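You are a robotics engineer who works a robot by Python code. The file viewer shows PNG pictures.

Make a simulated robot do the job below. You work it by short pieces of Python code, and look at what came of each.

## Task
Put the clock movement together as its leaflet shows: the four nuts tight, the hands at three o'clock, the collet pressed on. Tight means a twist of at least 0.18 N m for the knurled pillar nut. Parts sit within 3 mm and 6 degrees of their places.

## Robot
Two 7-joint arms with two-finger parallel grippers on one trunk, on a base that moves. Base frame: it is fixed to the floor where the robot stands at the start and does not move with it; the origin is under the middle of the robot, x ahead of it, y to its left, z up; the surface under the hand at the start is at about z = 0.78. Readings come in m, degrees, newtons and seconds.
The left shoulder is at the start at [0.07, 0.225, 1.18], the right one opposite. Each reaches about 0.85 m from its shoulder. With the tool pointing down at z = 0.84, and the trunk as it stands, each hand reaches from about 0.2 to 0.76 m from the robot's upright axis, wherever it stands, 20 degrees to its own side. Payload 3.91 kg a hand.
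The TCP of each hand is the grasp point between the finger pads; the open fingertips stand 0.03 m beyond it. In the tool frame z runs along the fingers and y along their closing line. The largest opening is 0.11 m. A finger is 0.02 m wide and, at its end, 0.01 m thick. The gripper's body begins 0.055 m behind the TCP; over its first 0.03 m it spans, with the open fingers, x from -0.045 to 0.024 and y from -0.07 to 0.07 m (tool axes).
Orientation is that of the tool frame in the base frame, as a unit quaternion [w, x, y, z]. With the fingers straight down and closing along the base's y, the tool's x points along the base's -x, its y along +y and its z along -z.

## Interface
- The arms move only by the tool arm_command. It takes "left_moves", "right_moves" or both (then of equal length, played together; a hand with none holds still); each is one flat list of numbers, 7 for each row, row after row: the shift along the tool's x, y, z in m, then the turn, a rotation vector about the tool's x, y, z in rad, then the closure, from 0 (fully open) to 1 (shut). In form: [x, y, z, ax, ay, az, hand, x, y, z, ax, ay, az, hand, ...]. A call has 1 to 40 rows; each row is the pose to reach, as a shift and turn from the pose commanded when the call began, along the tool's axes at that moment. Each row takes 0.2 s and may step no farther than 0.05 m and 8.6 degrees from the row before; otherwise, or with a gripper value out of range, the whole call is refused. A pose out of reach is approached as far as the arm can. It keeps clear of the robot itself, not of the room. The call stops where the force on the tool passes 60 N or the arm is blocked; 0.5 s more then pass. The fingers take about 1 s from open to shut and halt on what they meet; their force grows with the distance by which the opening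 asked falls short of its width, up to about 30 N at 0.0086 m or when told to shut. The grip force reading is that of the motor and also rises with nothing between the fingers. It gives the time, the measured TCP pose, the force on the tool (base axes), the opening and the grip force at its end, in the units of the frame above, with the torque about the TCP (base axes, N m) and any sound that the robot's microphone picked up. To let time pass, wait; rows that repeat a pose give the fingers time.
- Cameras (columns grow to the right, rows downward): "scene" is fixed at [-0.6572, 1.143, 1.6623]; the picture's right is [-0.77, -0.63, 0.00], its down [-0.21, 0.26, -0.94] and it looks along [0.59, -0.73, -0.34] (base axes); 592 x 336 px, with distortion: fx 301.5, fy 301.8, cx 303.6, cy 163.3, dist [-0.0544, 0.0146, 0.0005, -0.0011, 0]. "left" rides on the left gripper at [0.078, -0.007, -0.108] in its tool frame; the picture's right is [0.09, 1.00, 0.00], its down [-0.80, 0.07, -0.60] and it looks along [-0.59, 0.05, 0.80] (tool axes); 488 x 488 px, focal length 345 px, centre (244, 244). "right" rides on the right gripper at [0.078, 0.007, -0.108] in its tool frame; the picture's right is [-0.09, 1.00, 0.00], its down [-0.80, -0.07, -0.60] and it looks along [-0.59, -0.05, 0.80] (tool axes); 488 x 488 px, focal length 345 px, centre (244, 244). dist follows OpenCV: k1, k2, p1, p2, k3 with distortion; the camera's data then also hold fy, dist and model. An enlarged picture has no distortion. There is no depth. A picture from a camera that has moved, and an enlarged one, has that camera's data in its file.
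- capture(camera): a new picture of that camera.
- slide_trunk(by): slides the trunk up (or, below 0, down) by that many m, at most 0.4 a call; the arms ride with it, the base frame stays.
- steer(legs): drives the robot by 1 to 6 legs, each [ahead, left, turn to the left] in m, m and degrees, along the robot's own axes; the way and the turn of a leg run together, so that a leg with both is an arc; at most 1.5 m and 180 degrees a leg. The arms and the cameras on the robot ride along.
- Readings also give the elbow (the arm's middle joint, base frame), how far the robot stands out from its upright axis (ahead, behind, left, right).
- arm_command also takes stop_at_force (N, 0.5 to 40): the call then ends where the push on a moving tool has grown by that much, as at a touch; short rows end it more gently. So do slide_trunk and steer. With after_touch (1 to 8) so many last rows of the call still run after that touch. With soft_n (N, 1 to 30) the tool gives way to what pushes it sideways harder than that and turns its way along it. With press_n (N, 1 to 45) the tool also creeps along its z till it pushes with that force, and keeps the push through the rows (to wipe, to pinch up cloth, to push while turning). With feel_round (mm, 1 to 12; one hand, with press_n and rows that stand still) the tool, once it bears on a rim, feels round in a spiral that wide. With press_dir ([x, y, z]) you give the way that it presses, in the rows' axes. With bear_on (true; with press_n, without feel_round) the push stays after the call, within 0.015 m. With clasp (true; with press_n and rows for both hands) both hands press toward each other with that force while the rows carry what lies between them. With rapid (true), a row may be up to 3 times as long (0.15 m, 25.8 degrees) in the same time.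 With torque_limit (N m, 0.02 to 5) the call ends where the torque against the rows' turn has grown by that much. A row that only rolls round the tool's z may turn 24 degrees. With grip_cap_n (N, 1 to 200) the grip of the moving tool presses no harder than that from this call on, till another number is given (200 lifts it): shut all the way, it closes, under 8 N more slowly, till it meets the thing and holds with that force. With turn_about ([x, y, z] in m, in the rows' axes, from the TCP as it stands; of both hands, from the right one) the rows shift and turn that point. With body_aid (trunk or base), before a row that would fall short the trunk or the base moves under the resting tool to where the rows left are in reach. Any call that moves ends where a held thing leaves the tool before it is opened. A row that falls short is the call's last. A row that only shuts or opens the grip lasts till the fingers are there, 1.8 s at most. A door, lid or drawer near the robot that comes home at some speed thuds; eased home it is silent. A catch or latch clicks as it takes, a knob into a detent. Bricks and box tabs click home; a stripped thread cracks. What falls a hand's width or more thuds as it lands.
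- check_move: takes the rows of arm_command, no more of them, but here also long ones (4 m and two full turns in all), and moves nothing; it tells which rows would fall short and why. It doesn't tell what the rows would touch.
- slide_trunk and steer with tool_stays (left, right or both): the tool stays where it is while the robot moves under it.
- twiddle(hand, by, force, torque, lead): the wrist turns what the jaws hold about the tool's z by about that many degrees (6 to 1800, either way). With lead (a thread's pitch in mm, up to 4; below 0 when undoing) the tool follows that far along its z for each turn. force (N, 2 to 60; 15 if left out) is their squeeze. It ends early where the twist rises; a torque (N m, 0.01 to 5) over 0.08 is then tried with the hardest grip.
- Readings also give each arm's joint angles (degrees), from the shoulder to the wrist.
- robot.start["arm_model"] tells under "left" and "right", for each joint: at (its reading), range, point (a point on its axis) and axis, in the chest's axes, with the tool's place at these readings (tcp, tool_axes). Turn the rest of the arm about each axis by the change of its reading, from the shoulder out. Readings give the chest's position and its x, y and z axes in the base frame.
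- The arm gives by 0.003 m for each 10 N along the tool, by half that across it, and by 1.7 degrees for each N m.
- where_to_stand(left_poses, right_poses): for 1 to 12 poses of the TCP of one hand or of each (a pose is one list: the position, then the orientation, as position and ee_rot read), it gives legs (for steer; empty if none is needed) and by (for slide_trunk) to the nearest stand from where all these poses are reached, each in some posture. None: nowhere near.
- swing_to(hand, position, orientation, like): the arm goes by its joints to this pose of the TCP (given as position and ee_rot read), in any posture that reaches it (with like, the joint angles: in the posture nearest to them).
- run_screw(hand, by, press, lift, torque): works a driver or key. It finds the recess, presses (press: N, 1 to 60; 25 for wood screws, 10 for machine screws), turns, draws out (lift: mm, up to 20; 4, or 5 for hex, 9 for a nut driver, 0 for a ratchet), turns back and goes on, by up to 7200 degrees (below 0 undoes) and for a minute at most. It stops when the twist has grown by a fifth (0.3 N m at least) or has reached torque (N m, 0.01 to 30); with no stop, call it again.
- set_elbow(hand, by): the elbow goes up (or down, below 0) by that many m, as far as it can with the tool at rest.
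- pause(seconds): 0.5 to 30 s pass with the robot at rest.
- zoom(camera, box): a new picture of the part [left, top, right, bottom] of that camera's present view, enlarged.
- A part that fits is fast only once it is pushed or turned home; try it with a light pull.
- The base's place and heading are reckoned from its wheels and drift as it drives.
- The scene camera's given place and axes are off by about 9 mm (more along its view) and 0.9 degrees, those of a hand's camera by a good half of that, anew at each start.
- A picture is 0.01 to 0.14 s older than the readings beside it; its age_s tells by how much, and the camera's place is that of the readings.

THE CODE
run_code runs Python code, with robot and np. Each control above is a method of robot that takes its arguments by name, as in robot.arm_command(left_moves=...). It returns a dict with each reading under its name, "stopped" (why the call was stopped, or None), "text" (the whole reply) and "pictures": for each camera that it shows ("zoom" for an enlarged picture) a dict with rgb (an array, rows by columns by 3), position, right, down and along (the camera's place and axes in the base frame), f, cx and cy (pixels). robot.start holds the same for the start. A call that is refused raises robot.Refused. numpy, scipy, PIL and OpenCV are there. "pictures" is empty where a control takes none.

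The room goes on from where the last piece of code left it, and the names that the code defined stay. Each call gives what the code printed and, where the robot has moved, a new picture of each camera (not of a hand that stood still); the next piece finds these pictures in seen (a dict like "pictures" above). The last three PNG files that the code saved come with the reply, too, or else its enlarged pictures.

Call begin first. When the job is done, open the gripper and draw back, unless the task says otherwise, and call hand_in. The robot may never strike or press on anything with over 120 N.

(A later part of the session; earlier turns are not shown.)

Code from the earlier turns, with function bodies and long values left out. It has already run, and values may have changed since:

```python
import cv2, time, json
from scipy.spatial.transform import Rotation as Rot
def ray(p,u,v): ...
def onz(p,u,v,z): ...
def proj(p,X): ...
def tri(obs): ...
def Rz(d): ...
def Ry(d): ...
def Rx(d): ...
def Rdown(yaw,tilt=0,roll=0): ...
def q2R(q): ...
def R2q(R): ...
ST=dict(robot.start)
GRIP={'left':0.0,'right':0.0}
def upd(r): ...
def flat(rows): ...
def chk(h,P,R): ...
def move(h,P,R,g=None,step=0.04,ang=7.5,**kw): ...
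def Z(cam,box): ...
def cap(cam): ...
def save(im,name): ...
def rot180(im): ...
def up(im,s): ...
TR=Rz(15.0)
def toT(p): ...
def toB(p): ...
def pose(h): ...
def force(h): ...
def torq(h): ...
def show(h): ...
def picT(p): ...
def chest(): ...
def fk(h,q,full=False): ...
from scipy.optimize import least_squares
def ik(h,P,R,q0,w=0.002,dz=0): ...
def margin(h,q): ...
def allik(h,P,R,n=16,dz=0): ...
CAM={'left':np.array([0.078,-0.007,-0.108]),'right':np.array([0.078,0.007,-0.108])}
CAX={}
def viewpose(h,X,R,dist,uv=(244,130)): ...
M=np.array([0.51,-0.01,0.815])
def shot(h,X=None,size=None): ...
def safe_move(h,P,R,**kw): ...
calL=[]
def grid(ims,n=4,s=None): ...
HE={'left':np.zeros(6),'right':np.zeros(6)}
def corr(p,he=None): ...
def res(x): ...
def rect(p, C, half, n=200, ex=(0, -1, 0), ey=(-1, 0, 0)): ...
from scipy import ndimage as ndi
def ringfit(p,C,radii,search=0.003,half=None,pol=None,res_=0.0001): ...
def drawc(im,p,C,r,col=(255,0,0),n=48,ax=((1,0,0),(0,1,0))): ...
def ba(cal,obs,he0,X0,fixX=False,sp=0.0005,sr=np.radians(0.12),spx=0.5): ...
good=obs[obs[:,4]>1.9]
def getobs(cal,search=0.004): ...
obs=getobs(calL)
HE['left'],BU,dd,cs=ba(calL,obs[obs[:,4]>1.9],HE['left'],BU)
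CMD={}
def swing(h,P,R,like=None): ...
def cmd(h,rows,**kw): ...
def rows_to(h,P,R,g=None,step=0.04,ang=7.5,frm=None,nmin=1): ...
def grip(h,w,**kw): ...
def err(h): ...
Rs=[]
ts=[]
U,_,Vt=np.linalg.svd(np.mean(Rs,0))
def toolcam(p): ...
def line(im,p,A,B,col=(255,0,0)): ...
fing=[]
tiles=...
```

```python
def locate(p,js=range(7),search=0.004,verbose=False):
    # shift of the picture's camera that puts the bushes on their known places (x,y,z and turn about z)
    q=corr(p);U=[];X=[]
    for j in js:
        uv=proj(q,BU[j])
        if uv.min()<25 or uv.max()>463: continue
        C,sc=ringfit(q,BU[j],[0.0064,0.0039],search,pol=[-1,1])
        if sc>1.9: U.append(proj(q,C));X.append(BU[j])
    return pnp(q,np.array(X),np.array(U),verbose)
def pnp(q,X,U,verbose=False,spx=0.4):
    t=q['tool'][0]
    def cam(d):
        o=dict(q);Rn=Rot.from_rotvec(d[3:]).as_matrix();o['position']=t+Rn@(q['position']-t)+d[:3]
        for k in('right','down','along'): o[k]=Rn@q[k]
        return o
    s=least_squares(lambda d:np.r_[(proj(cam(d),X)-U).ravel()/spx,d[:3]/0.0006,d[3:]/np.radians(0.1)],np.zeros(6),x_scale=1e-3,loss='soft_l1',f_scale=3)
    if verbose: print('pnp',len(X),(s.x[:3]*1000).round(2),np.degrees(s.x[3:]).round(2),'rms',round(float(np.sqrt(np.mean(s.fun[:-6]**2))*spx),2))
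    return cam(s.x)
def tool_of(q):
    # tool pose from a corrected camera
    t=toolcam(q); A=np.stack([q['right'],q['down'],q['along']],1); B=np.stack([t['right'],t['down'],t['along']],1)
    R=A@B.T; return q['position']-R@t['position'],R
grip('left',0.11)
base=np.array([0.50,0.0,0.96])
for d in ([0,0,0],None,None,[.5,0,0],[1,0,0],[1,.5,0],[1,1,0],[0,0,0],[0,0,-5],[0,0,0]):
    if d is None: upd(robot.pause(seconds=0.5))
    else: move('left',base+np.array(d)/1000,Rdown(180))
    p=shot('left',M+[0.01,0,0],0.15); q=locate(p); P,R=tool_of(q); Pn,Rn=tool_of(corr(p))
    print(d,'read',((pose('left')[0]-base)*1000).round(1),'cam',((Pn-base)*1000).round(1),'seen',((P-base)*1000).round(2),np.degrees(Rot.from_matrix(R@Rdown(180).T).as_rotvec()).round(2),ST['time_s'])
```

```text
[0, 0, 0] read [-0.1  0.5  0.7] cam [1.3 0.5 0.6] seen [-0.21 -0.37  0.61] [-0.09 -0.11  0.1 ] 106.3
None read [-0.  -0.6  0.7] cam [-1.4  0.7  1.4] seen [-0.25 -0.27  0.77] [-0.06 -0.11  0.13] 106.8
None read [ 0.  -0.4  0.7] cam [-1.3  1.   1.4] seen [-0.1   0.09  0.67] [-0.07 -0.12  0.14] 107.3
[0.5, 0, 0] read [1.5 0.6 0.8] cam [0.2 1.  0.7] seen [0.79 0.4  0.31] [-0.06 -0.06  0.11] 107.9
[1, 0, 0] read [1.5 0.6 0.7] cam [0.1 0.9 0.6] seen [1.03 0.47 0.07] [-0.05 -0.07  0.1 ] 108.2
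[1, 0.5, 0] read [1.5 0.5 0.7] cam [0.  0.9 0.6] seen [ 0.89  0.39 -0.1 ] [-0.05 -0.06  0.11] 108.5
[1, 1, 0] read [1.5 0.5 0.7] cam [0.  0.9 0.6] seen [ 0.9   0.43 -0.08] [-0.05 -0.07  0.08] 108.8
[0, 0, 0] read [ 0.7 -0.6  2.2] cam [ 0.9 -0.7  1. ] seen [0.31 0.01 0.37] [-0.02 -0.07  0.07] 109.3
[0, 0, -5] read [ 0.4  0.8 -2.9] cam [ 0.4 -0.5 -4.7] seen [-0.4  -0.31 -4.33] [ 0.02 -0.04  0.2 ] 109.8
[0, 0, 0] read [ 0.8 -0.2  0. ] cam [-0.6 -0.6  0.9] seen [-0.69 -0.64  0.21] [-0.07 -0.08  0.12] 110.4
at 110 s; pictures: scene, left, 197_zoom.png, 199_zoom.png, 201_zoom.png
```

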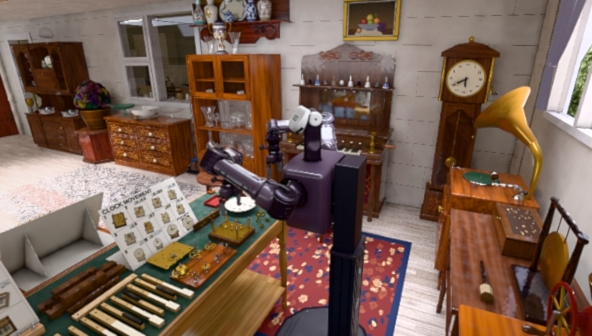

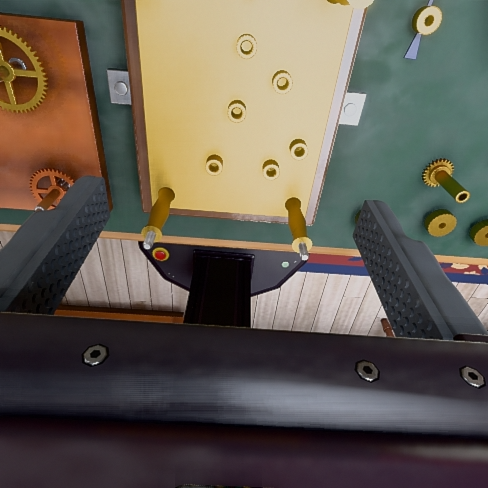

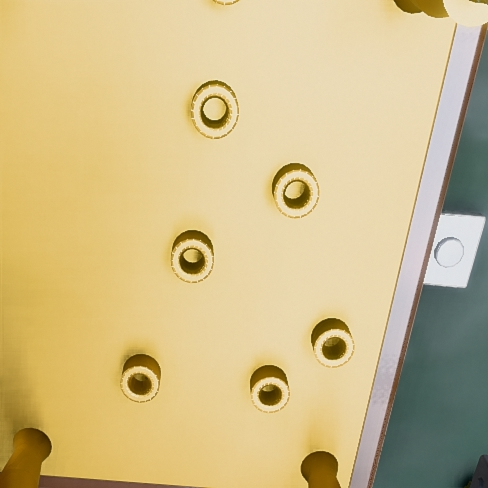

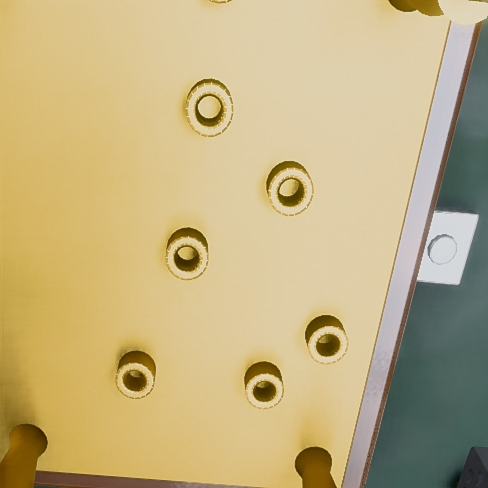

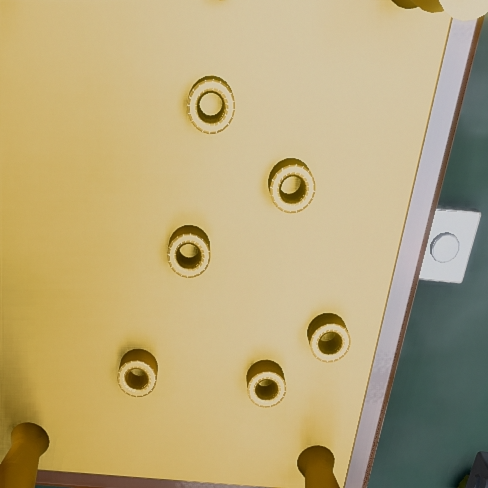

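```python
def wait(s=0.5): return upd(robot.pause(seconds=s))
def tiny(): save(np.zeros((8,8,3)),'z.png')
for d in ([0,0,0],[.5,0,0],[1,0,0],[1,.5,0],[1,1,0],[1,1.3,0],[1,1,0],[1,.5,0],[0,0,0],[0,0,-1],[0,0,-10],[0,0,0],[20,0,0],[0,0,0],[0,20,0],[0,0,0]):
    move('left',base+np.array(d)/1000,Rdown(180)); wait(0.7)
    p=shot('left',M+[0.01,0,0],0.15)
    P,R=CMD['left']; p['position']=P+R@CAM['left']; p['right'],p['down'],p['along']=(R@CAX['left']).T; p['tool']=(P,R)
    q=locate(p); P,R=tool_of(q)
    print(d,'read',((pose('left')[0]-base)*1000-d).round(1),'seen',((P-base)*1000-d).round(2),np.degrees(Rot.from_matrix(R@Rdown(180).T).as_rotvec()).round(2),ST['time_s'])
tiny()
```

```text
[0, 0, 0] read [ 0.9 -0.2 -0.1] seen [-0.37 -0.7  -0.14] [-0.04  0.03  0.04] 111.4
[0.5, 0, 0] read [ 0.7 -0.2 -1. ] seen [ 0.   -0.41 -0.39] [-0.01 -0.01  0.01] 112.6
[1, 0, 0] read [ 0.2 -0.2 -1. ] seen [-0.39 -0.35 -0.24] [-0.01  0.01 -0.01] 113.6
[1, 0.5, 0] read [ 0.2 -0.7 -1. ] seen [-0.43 -0.78 -0.36] [-0.04  0.02  0.03] 114.6
[1, 1, 0] read [-1.  -0.3  0. ] seen [-0.85 -0.55 -0.51] [-0.02  0.03  0.03] 115.8
[1, 1.3, 0] read [-0.6  1.5 -0.7] seen [-0.38  0.18 -0.02] [0.02 0.02 0.04] 117.0
[1, 1, 0] read [-0.7  1.7 -0.7] seen [-0.38  0.45  0.03] [0.05 0.02 0.05] 118.0
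[1, 0.5, 0] read [-0.5  0.1  0.4] seen [ 0.02  0.02 -0.32] [ 0.01 -0.01  0.01] 119.2
[0, 0, 0] read [-0.1  1.1  0.4] seen [-0.26  0.77  0.12] [0.05 0.01 0.01] 120.3
[0, 0, -1] read [-1.5  0.6 -0.3] seen [-0.38  0.56 -0.15] [0.05 0.02 0.07] 121.7
[0, 0, -10] read [0.3 0.3 0.7] seen [-0.31  0.44 -0.24] [0.04 0.01 0.03] 122.9
[0, 0, 0] read [-1.   0.6  0.6] seen [-0.23  0.28 -0.3 ] [0.02 0.01 0.01] 124.1
[20, 0, 0] read [-0.2  0.3 -0.6] seen [-0.52  0.57 -0.81] [ 0.04 -0.01  0.02] 125.4
[0, 0, 0] read [-1.   0.8 -0.2] seen [-0.5   0.81 -0.35] [0.06 0.   0.02] 126.8
[0, 20, 0] read [ 0.1  0.  -0.5] seen [ 0.21  0.13 -0.69] [ 0.03 -0.03  0.05] 128.2
[0, 0, 0] read [ 0.  -0.1 -0.6] seen [-0.68 -0.39 -0.6 ] [-0.01  0.02  0.01] 129.6
at 130 s; pictures: scene, z.png
```

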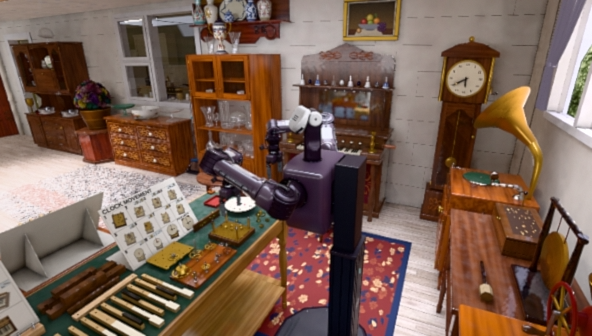

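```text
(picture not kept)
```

```python
def shot(h,X=None,size=None,box=None):
    P,R=pose(h); Pc,Rc=CMD.get(h,(P,R))
    if X is None and box is None: p=picT(cap(h))
    else:
        if box is None:
            t=toolcam({'hand':h}); A=R@np.stack([t['right'],t['down'],t['along']],1); x=A.T@(np.asarray(X)-P-R@t['position'])
            u=244+345.3*x[0]/x[2]; v=244+345.3*x[1]/x[2]; s=min(243,max(345.3*size/2/x[2],20))
            u=np.clip(u,s,488-s);v=np.clip(v,s,488-s); box=[u-s,v-s,u+s,v+s]
        p=picT(Z(h,box))
    A=np.stack([p['right'],p['down'],p['along']],1); U,_,Vt=np.linalg.svd(A@CAX[h].T); R2=U@Vt; P2=p['position']-R2@CAM[h]
    Pm=(P+P2)/2; Rm=Rot.from_matrix([R,R2]).mean().as_matrix()
    if np.linalg.norm(Pm-Pc)<0.002 and Rot.from_matrix(Rm@Rc.T).magnitude()<0.006:
        Pm=(Pm+Pc)/2; Rm=Rot.from_matrix([Rm,Rc]).mean().as_matrix()
    p['position']=Pm+Rm@CAM[h]; p['right'],p['down'],p['along']=(Rm@CAX[h]).T
    p['hand']=h;p['tool']=(Pm,Rm);p['w']=ST[h+'_width']
    return corr(p)
def look(h,X,y,t,d,uv=(244,130),ro=0,zmin=0.945):
    R=Rdown(y,t,ro);P=viewpose(h,X,R,d,uv)
    if P[2]<zmin: print('raised',P); P[2]=zmin
    r=safe_move(h,P,R)
    if r is not None: wait(0.6)
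    return r is not None
RK=np.array([0.47,0.25,0.82])
rk=[]
look('left',RK,180,-5,0.33); rk.append(shot('left',RK,0.32)); 
im=rk[0]['rgb']; save(up(im,2),'a.png')
```

```text
at 133 s; pictures: scene, left, a.png
```

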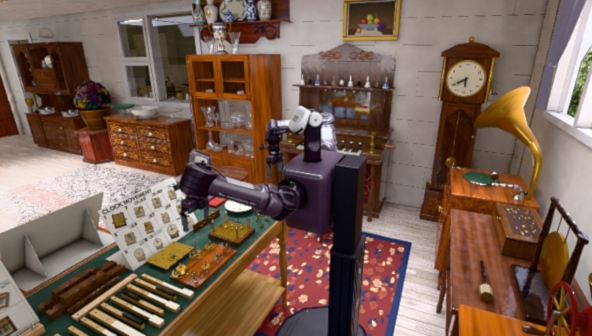

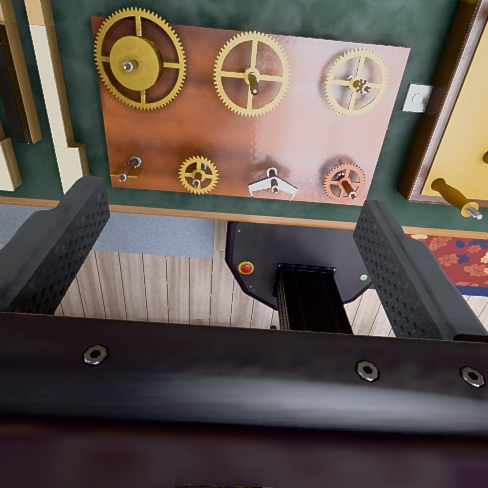

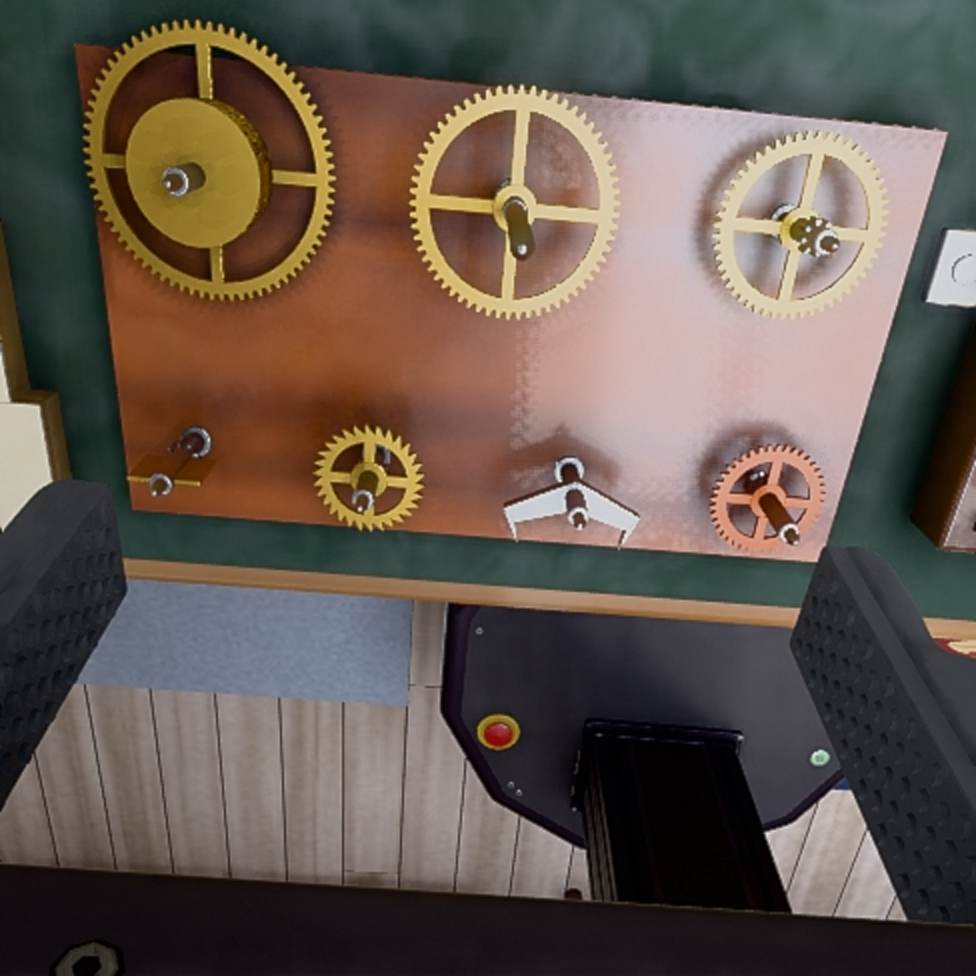

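```python
tops0=dict(barrel=(176,181),centre=(522,250),third=(826,241),fly=(160,485),escape=(363,501),anchor=(579,519),copper=(791,535))
RP={k:onz(rk[0],u/2,v/2,0.89 if k=='centre' else 0.85) for k,(u,v) in tops0.items()}
for k in RP: print(k,RP[k])
print(ST['left_elbow'])
views={k:[shot('left',RP[k]-[0,0,0.02],0.09)] for k in RP}
if look('left',RK+[0.02,0.02,0.01],250,42,0.30,(244,110)):
    show('left')
    for k in RP: views[k].append(shot('left',[RP[k][0],RP[k][1],0.83],0.1))
    save(grid([views[k][-1]['rgb'] for k in RP],4),'a.png')
```

```text
barrel [0.5168 0.3392 0.85  ]
centre [0.514  0.2463 0.89  ]
third [0.5189 0.1604 0.85  ]
fly [0.4292 0.3511 0.85  ]
escape [0.4299 0.2869 0.85  ]
anchor [0.4302 0.217  0.85  ]
copper [0.4311 0.147  0.85  ]
[0.1008, 0.6998, 1.3208]
SKIP left hand would fall short: row 11, 12 (row 11: joint 3, 5 at its end (1 is at the shoulder); short by 0.015 m and 7.0 degrees; another posture of the arm reaches the last pose; with body_aid the robot looks for a place from which the rows are in reach)
at 133 s; pictures: scene, 261_zoom.png, 262_zoom.png, 263_zoom.png
```

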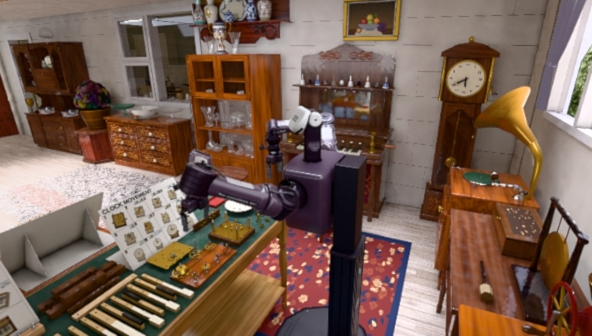

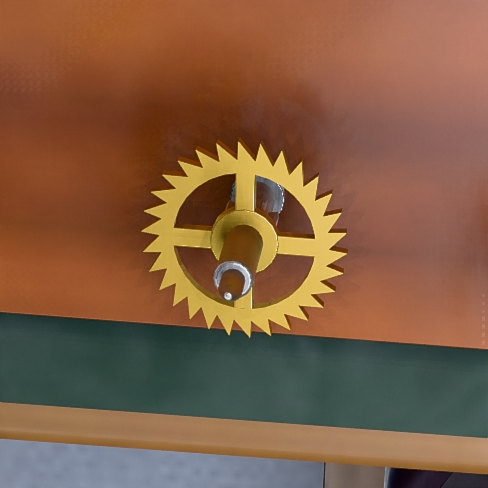

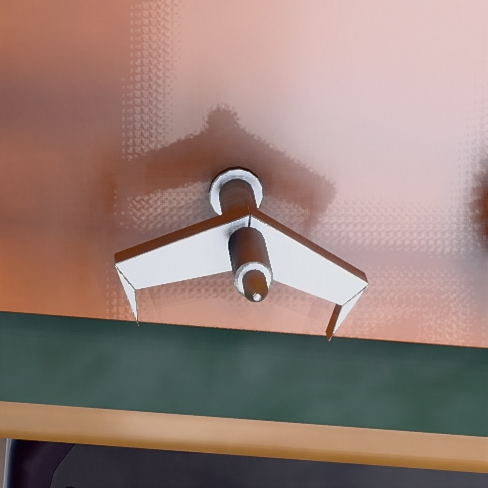

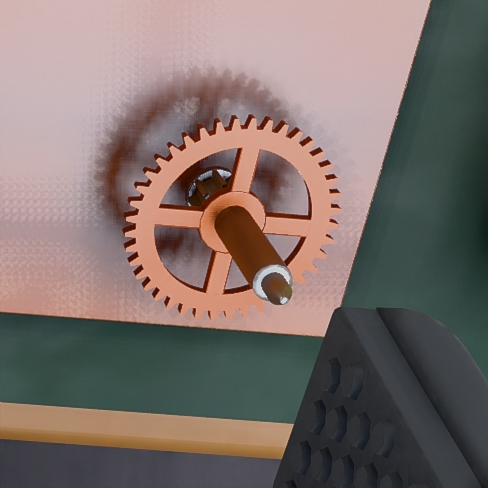

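```python
safe_move('left',[0.45,0.38,1.03],Rdown(180))
swing('right',[0.47,-0.25,1.03],Rdown(180))
HE['right']=np.zeros(6)
calR=[]
calp=[(180,0,0,.28,(244,130)),(180,0,0,.30,(130,110)),(180,0,0,.30,(350,110)),(180,-12,0,.3,(244,200)),(180,0,-18,.3,(244,130)),(225,0,0,.28,(244,130)),(270,-10,0,.3,(130,100)),(270,-10,0,.3,(350,100)),(220,0,-20,.3,(244,110)),(135,0,0,.28,(244,130)),(90,0,0,.3,(130,110)),(90,0,0,.3,(350,110)),(90,20,0,.3,(244,130)),(90,35,0,.33,(244,100)),(90,10,0,.33,(244,200)),(45,0,0,.3,(130,100)),(45,0,0,.3,(350,100)),(40,20,0,.3,(244,130)),(15,0,0,.28,(244,130)),(90,0,0,.36,(244,130)),(130,20,0,.3,(244,100)),(180,0,0,.34,(244,100))]
for y,t,ro,d,uv in calp:
    if look('right',M,y,t,d,uv,ro): calR.append(shot('right',M,0.18)); print(y,t,ro,err('right'))
save(grid([rect(p,BU[3],0.015,150) for p in calR],6),'a.png')
```

```text
180 0 0 (array([-0.2,  0.4, -0.8]), array([-0.1 ,  0.13,  0.06]))
180 0 0 (array([0. , 1. , 0.8]), array([-0.1 ,  0.13,  0.06]))
180 0 0 (array([ 1.7,  0.1, -1.3]), array([0.  , 0.  , 0.06]))
180 -12 0 (array([ 2. , -1. , -0.5]), array([-0.05,  0.31,  0.13]))
180 0 -18 (array([-0.1,  0.1,  0.5]), array([0.11, 0.05, 0.02]))
225 0 0 (array([-0.6,  1.2,  0.2]), array([-0.17,  0.19, -0.16]))
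270 -10 0 (array([0.8, 0.6, 0.7]), array([-0.02,  0.  , -0.07]))
270 -10 0 (array([-0.3, -0.3,  1. ]), array([-0.09,  0.09, -0.07]))
220 0 -20 (array([ 0.4,  0.1, -1.3]), array([ 0.04, -0.13,  0.03]))
135 0 0 (array([-0. , -1.1,  0.3]), array([-0.11, -0.2 ,  0.09]))
90 0 0 (array([0.8, 1.1, 0.2]), array([-0.09, -0.07, -0.14]))
90 0 0 (array([1.2, 0.3, 0.7]), array([ 0.11,  0.23, -0.05]))
90 20 0 (array([-0.1,  0.4,  1.4]), array([-0.1 ,  0.18, -0.03]))
90 35 0 (array([-0.5,  0.8, -0.2]), array([-0.2 , -0.04,  0.07]))
90 10 0 (array([-0.5,  1.9, -0.1]), array([0.  , 0.15, 0.1 ]))
45 0 0 (array([1.5, 1.5, 0.3]), array([-0.03,  0.11,  0.16]))
45 0 0 (array([-0.7,  1.5, -4.4]), array([-0.03,  0.11,  0.16]))
40 20 0 (array([-2.1,  1.6, -1.1]), array([0.06, 0.14, 0.03]))
15 0 0 (array([-0.8,  0.8, -0.7]), array([-0.23,  0.23,  0.27]))
90 0 0 (array([ 1.3,  1.6, -0.5]), array([ 0.04,  0.32, -0.21]))
130 20 0 (array([-1.6, -1.5, -0.6]), array([ 0.11,  0.25, -0.08]))
180 0 0 (array([-0.9,  0.3, -0.2]), array([-0.11,  0.01, -0.18]))
at 186 s; pictures: scene, right, left, a.png
```

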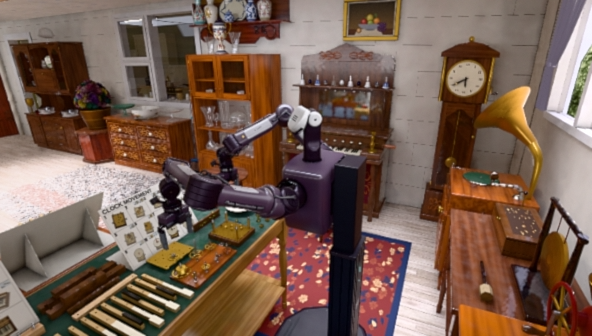

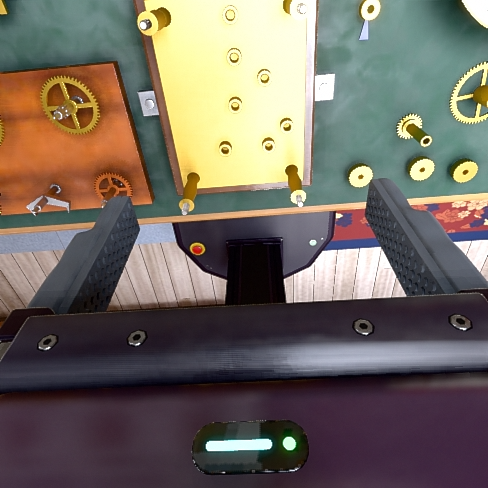

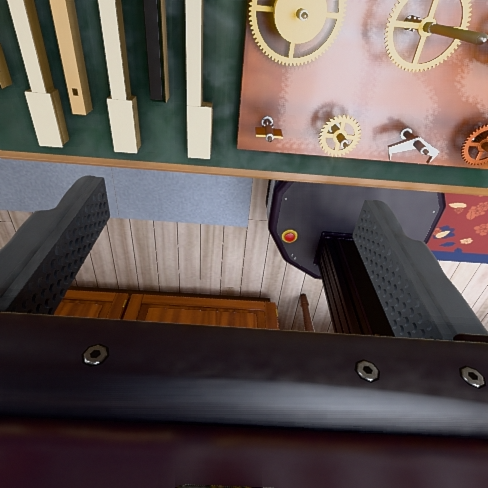

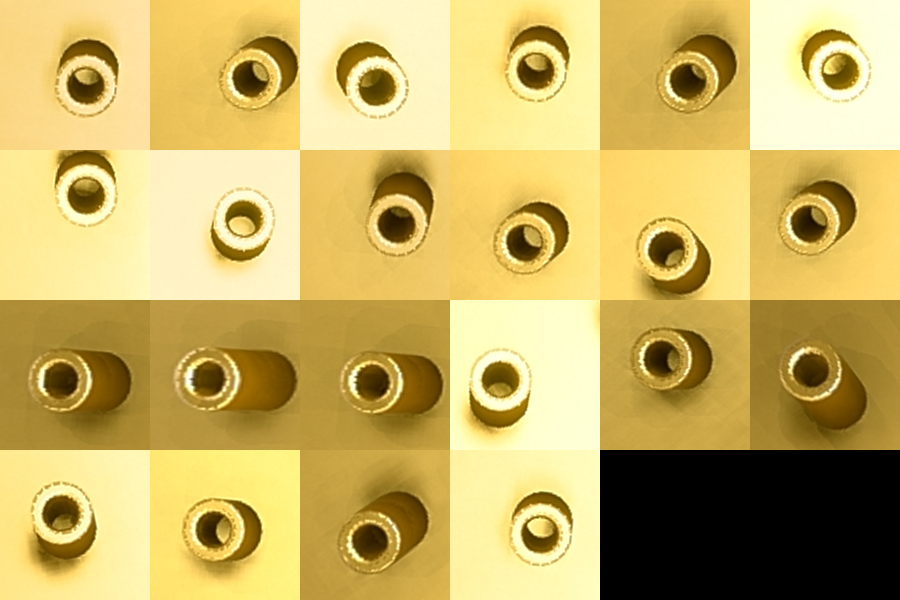

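```python
obsR=getobs(calR,0.0075); print(len(obsR),(obsR[:,4]>1.9).sum())
HE['right'],BR,ddR,cs=ba(calR,obsR[obsR[:,4]>1.9],HE['right'],BU); print((BR-BU)*1000)
HE['right'],_,ddR,cs=ba(calR,obsR[obsR[:,4]>1.9],HE['right'],BU,fixX=True)
print(np.c_[ddR[:,:3]*1000,np.degrees(ddR[:,3:])].round(2))
tiles=[]
for w in (0.0,0.012,0.03):
    grip('right',w); P,R=pose('right'); p=shot('right',P+R@[0,0,0.02],0.06)
    im=p['rgb'].copy();t=toolcam(p);y=p['w']/2
    for s_ in(1,-1):
        line(im,t,[-.01,s_*y,.03],[.01,s_*y,.03]);line(im,t,[.01,s_*y,.03],[.01,s_*y,0]);line(im,t,[.01,s_*y,.03],[.01,s_*(y+.01),.03])
    tiles+= [im]
grip('right',0.11)
save(grid(tiles,3),'a.png')
```

```text
152 10
he [-0.5224 -0.8777  0.3927] [-0.0418 -0.0291 -0.0003] sd [2.9956 3.3062 4.7265] [0.6155 0.567  0.6395]
px rms 0.011777491185502168 pose rms [0.0061 0.0173 0.0184] [0.0043 0.0015 0.001 ]
[[-2.791  -0.0425  0.9799]
 [-0.6895  1.0705  0.0103]
 [-1.0367  1.7961  1.0413]
 [ 0.     -0.      0.    ]
 [ 1.4914 -1.7161  4.1215]
 [ 0.5364  1.5364  2.5089]
 [-0.2715  2.0981  2.2248]]
he [-3.2593 -1.6338 -9.441 ] [-0.4493  0.5093 -0.614 ] sd [1.6634 1.5753 0.6982] [0.2846 0.2774 0.1747]
px rms 0.12947676997129282 pose rms [0.0576 0.0727 0.0322] [0.0123 0.0115 0.0102]
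[[ 0.   -0.    0.   -0.   -0.   -0.  ]
 [ 0.    0.    0.   -0.    0.    0.  ]
 [ 0.   -0.   -0.   -0.    0.   -0.  ]
 [-0.   -0.   -0.    0.   -0.   -0.  ]
 [ 0.    0.    0.    0.    0.    0.  ]
 [ 0.   -0.    0.    0.   -0.   -0.  ]
 [ 0.    0.    0.    0.   -0.   -0.  ]
 [-0.    0.    0.   -0.    0.   -0.  ]
 [-0.    0.    0.   -0.    0.    0.  ]
 [ 0.    0.    0.   -0.    0.   -0.  ]
 [ 0.    0.   -0.    0.   -0.    0.  ]
 [ 0.   -0.    0.   -0.    0.   -0.  ]
 [-0.07 -0.23 -0.09 -0.05  0.01  0.01]
 [-0.23  0.12 -0.01  0.02  0.02  0.05]
 [ 0.   -0.    0.    0.    0.   -0.  ]
 [-0.    0.    0.   -0.    0.    0.  ]
 [ 0.   -0.    0.   -0.    0.   -0.  ]
 [ 0.12 -0.2   0.1  -0.01 -0.05 -0.01]
 [ 0.    0.    0.   -0.   -0.    0.  ]
 [ 0.    0.    0.    0.    0.    0.  ]
 [ 0.02  0.11  0.06  0.02  0.   -0.01]
 [-0.   -0.    0.    0.   -0.   -0.  ]]
at 191 s; pictures: scene, a.png
```

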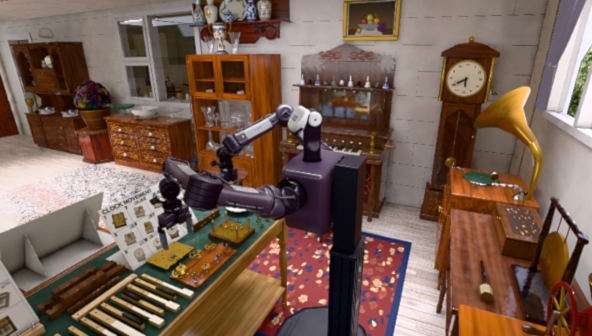

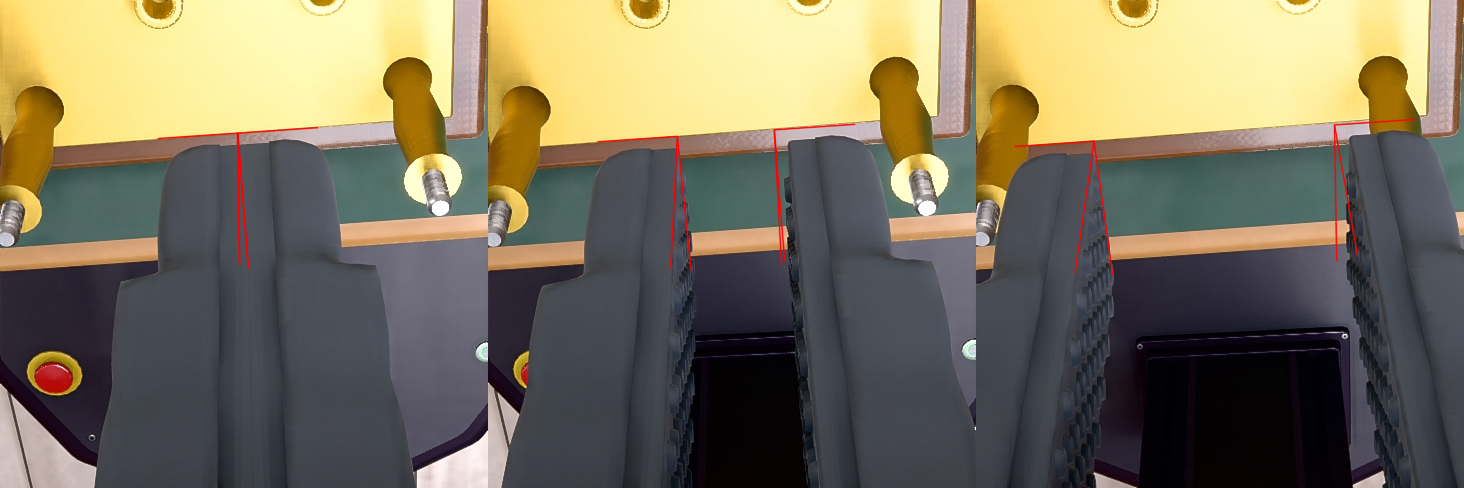

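```python
obsR=getobs(calR,0.004); print(np.percentile(obsR[:,4],[0,10,30,50,90]))
HE['right'],BR,ddR,cs=ba(calR,obsR[obsR[:,4]>1.1],HE['right'],BU); print((BR-BU)*1000)
HE['right'],_,ddR,cs=ba(calR,obsR[obsR[:,4]>1.1],HE['right'],BU,fixX=True)
print(np.c_[ddR[:,:3]*1000,np.degrees(ddR[:,3:])].round(2))
tiles=[]
for q in cs:
    for j in (1,3,5):
        t=rect(q,BU[j],0.009,100).copy(); cv2.circle(t,(50*16-8,50*16-8),int(0.0066/0.009*50*16),(255,0,0),1,cv2.LINE_AA,4); tiles.append(t)
save(grid(tiles,11),'a.png')
```

```text
[1.2293 1.7291 1.8637 1.9495 2.2419]
he [-4.5818 -0.7833 -8.7763] [-0.2456  0.5431 -0.509 ] sd [0.4574 0.7256 0.8881] [0.1029 0.1014 0.1125]
px rms 0.24938010722329534 pose rms [0.2689 0.2438 0.4114] [0.034  0.0489 0.061 ]
[[ 0.4194  0.2226 -1.089 ]
 [ 0.5091  0.307  -1.0811]
 [ 0.5401  0.3655 -1.0158]
 [ 0.5928  0.3979 -1.0088]
 [ 0.6952  0.4422 -0.9831]
 [ 0.6016  0.4625 -1.0001]
 [ 0.5718  0.5266 -0.9787]]
he [ -4.4449   0.0331 -10.1165] [-0.2528  0.5945 -0.607 ] sd [0.3932 0.4743 0.1755] [0.0901 0.0683 0.047 ]
px rms 0.26325869109088 pose rms [0.2954 0.3195 0.3876] [0.038 0.05  0.065]
[[-0.12 -0.49 -0.08 -0.05  0.01 -0.04]
 [-0.66 -0.19  0.11 -0.04  0.11 -0.03]
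 [-0.39  0.17  0.42  0.01  0.08 -0.11]
 [-0.45 -0.12  0.46 -0.    0.11 -0.03]
 [-0.28 -0.06  0.12 -0.    0.03  0.06]
 [-0.5  -0.45  0.37 -0.05  0.05 -0.08]
 [-0.51 -0.13  0.06 -0.04  0.05  0.01]
 [-0.82 -0.42  0.08 -0.05  0.1   0.03]
 [-0.41  0.46 -0.35  0.05  0.   -0.06]
 [ 0.26 -0.29  0.02 -0.05 -0.09  0.05]
 [ 0.16 -0.25  0.12 -0.03 -0.02 -0.03]
 [ 0.07  0.01  0.21 -0.01 -0.01  0.01]
 [-0.52 -0.14 -0.65 -0.06  0.07  0.06]
 [-0.68  0.5  -0.51  0.01  0.07  0.14]
 [ 0.11 -0.78 -0.2  -0.1  -0.03 -0.04]
 [-0.69 -0.35 -0.08 -0.03  0.07  0.01]
 [-0.18 -0.63  1.06 -0.06 -0.01  0.11]
 [-0.12  0.02 -0.14 -0.03  0.02  0.13]
 [-0.28 -0.36 -0.13 -0.04  0.04  0.03]
 [-0.38 -0.42  0.41 -0.08  0.04  0.07]
 [-0.49  0.01 -0.54 -0.03  0.05 -0.03]
 [-0.67  0.27 -0.47  0.07  0.1  -0.06]]
at 191 s; pictures: a.png
```

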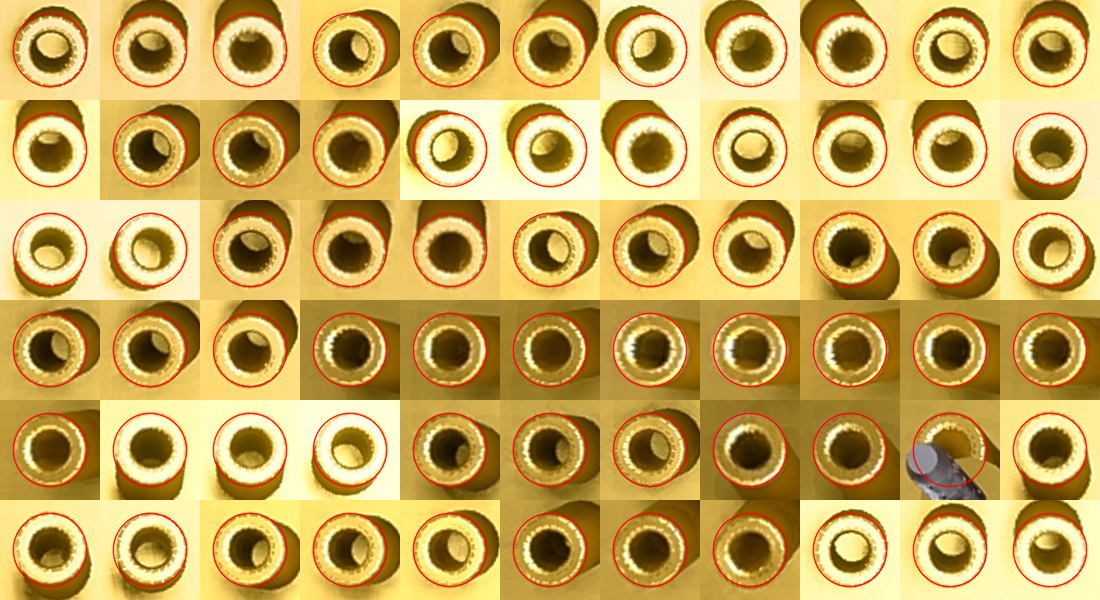

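```python
def avgpose(p):
    h=p['hand'];P,R=p['tool']; q=dict(p)
    A=np.stack([p['right'],p['down'],p['along']],1); U,_,Vt=np.linalg.svd(A@CAX[h].T); R2=U@Vt; P2=p['position']-R2@CAM[h]
    Pm=(P+P2)/2; Rm=Rot.from_matrix([R,R2]).mean().as_matrix()
    q['position']=Pm+Rm@CAM[h]; q['right'],q['down'],q['along']=(Rm@CAX[h]).T; q['tool']=(Pm,Rm); return q
calL2=[avgpose(p) for p in calL]
heL,BL,ddL,_=ba(calL2,obs[obs[:,4]>1.9],HE['left'],BU); print((BL-BU)*1000)
BU=(BL+BR)/2; BU[:,2]=BU[:,2].mean(); print(BU)
HE['left'],_,_,csL=ba(calL2,obs[obs[:,4]>1.9],heL,BU,fixX=True)
HE['right'],_,_,csR=ba(calR,obsR[obsR[:,4]>1.1],HE['right'],BU,fixX=True)
R=Rdown(90,50); P=np.array([0.465,-0.06,0.955])-R@CAM['right']; print(P)
if safe_move('right',P,R):
    wait(0.6); show('right')
    for k in RP: views[k].append(shot('right',[RP[k][0],RP[k][1],0.83],0.1))
    save(grid([views[k][-1]['rgb'] for k in RP],4),'a.png')
```

```text
he [ 3.6634 -2.5244  2.8476] [-0.0834  0.1641 -0.3705] sd [0.4131 0.6531 0.8316] [0.0959 0.0975 0.1148]
px rms 0.20583620915016534 pose rms [0.331  0.293  0.2676] [0.0465 0.0445 0.0443]
[[ 0.4626 -0.0533 -0.2929]
 [ 0.4352 -0.0146 -0.3222]
 [ 0.367  -0.0207 -0.3334]
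 [ 0.3825  0.0504 -0.3483]
 [ 0.346   0.128  -0.3713]
 [ 0.2745  0.0698 -0.3591]
 [ 0.2729  0.0226 -0.3287]]
[[ 0.5791 -0.0006  0.8243]
 [ 0.5491 -0.0008  0.8243]
 [ 0.5311 -0.026   0.8243]
 [ 0.5098  0.0018  0.8243]
 [ 0.4689  0.0155  0.8243]
 [ 0.4694 -0.0276  0.8243]
 [ 0.4872 -0.0454  0.8243]]
he [ 3.7743 -2.8452  3.5199] [-0.0688  0.1375 -0.3844] sd [0.3629 0.439  0.1643] [0.0886 0.0668 0.0424]
px rms 0.21146079264150666 pose rms [0.3529 0.2885 0.2634] [0.0454 0.042  0.0462]
he [-4.4586 -0.6047 -9.5731] [-0.2798  0.5372 -0.5325] sd [0.3895 0.4702 0.1734] [0.0893 0.068  0.0468]
px rms 0.25337964096277926 pose rms [0.2684 0.2686 0.4039] [0.0346 0.0481 0.0609]
[0.472  0.0732 0.9443]
right p [0.4743 0.072  0.9449] ytr [89.96 49.95  0.02] F [ 0.3 -0.3  0.1] T [-0.03  0.02  0.01] w 0.1097 gf 0.0 q [88.8, 36.7, -100.7, 103.2, -31.5, 15.8, 71.6]
at 195 s; pictures: scene, right, a.png
```

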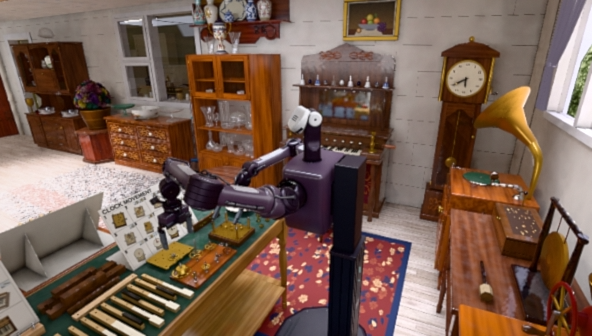

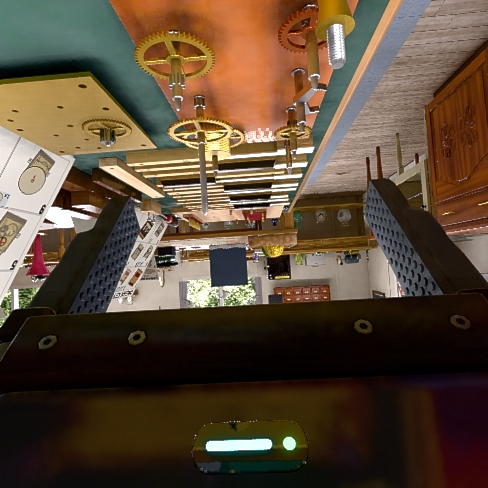

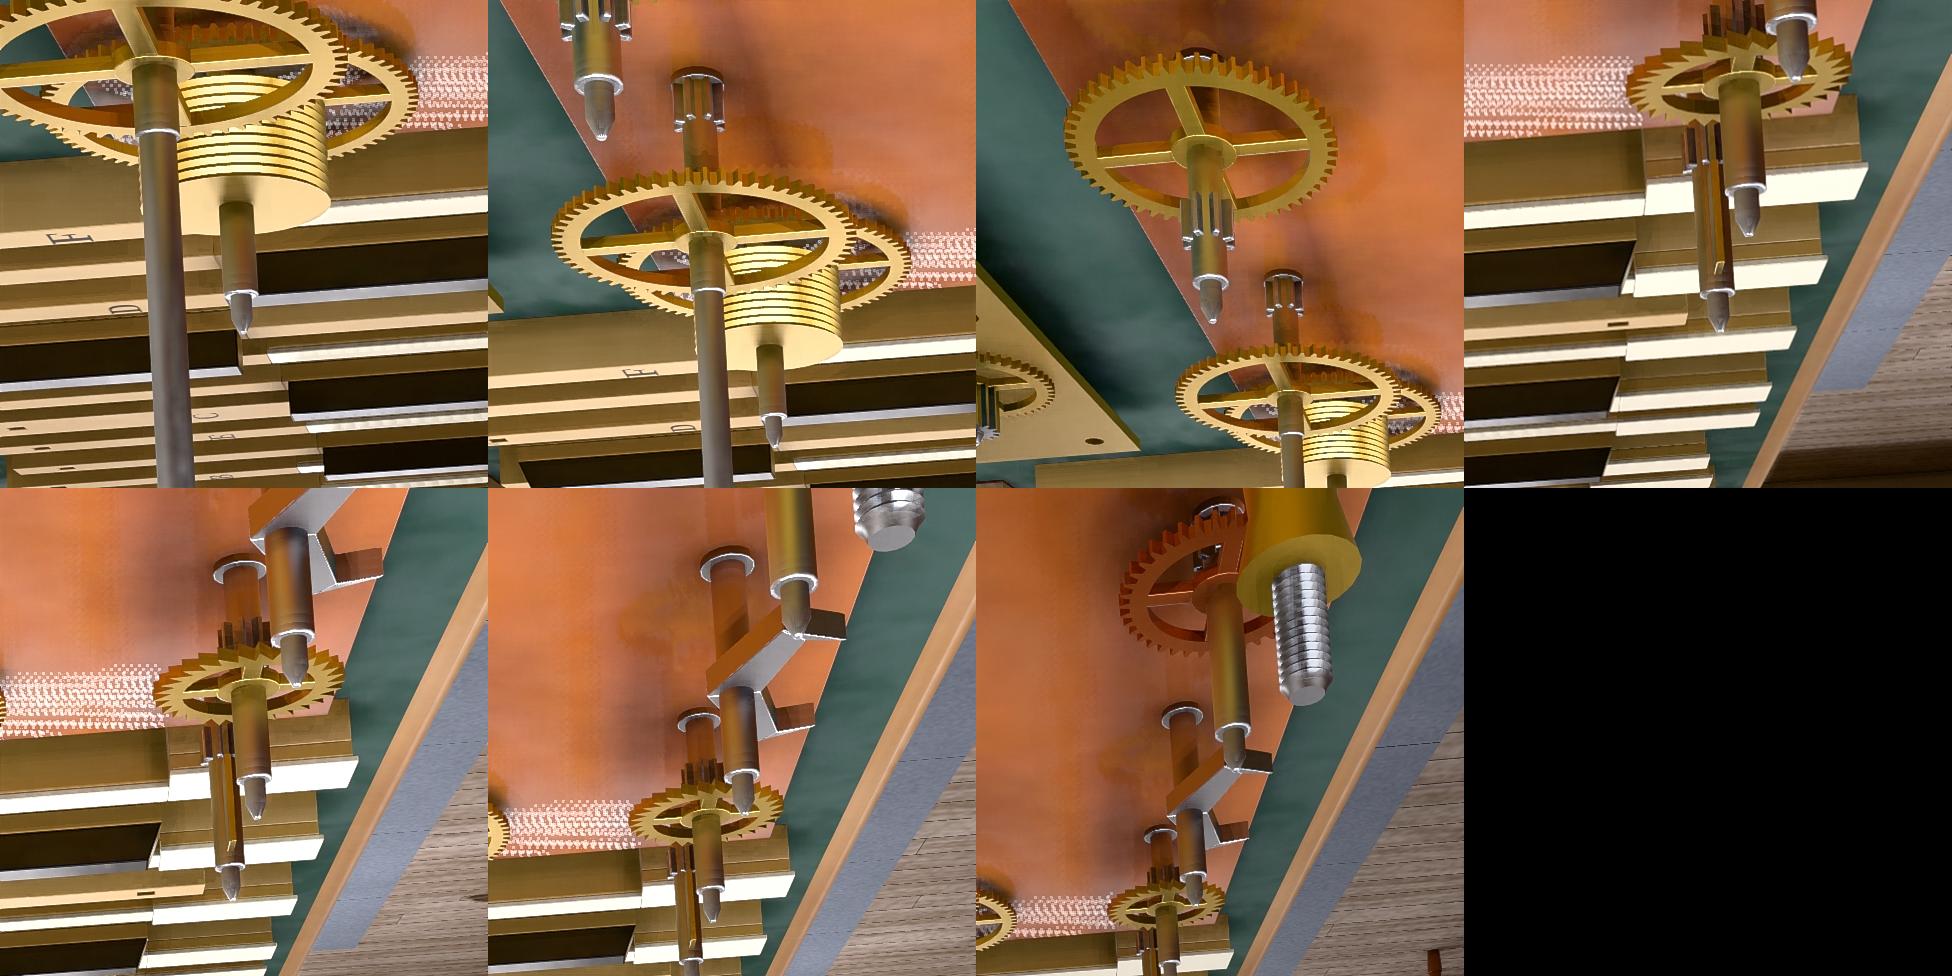

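```python
def elev(p,C,z0,z1,half=0.04,s=6000,ticks=True):
    # picture of the upright plane through C that faces the camera
    d=np.asarray(C)-p['position']; d[2]=0; d/=np.linalg.norm(d); ex=np.array([d[1],-d[0],0])
    nx=int(2*half*s);nz=int((z1-z0)*s)
    gx=(np.arange(nx)+.5)/s-half; gz=z1-(np.arange(nz)+.5)/s
    X=np.array([C[0],C[1],0])+gx[None,:,None]*ex+gz[:,None,None]*np.array([0,0,1.])
    uv=(proj(p,X)-0.5).astype(np.float32); im=cv2.remap(np.ascontiguousarray(p['rgb']),uv[...,0],uv[...,1],cv2.INTER_CUBIC)
    if ticks:
        for z in range(int(np.ceil(z0*1000)),int(z1*1000)+1):
            y=int(round((z1-z/1000)*s)); l=14 if z%10==0 else 9 if z%5==0 else 4
            cv2.line(im,(0,y),(l,y),(0,255,255),1)
            if z%5==0: cv2.line(im,(nx//2-2,y),(nx//2+2,y),(255,0,0) if z%10==0 else (0,255,255),1)
            if z%10==0: cv2.putText(im,str(z),(16,y+4),0,0.4,(0,255,255),1,cv2.LINE_AA)
    return im
side=dict(barrel=(245,336),third=(237,322),fly=(257,331),escape=(256,330),anchor=(258,325),copper=(262,280))
top=dict(escape=(228,296),anchor=(257,297),copper=(284,298))
for k in side:
    X,e=tri([(views[k][1],*side[k]),(views[k][0],*top[k]) if k in top else (rk[0],tops0[k][0]/2,tops0[k][1]/2)]); print(k,X,e); RP[k]=X
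save(grid([views[k][0]['rgb'] for k in ('barrel','centre','third','fly')],2),'b.png')
save(grid([elev(views[k][1],RP[k],0.78,0.87,0.03) for k in RP],4),'a.png')
```

```text
barrel [0.5173 0.3396 0.8483] [array([3.2, 0.4]), array([ 0.1, -1.3])]
third [0.5197 0.1588 0.8463] [array([5.9, 0.2]), array([ 1. , -2.2])]
fly [0.428  0.3521 0.8472] [array([-0.3, -0.1]), array([-0. ,  0.1])]
escape [0.4275 0.288  0.8475] [array([6.5, 2.2]), array([ 0.6, -8.1])]
anchor [0.4279 0.2159 0.8472] [array([5.5, 1.8]), array([ 0.7, -6.7])]
copper [0.4286 0.1438 0.8469] [array([4.1, 1.3]), array([ 0.7, -4.8])]
at 195 s; pictures: b.png, a.png
```

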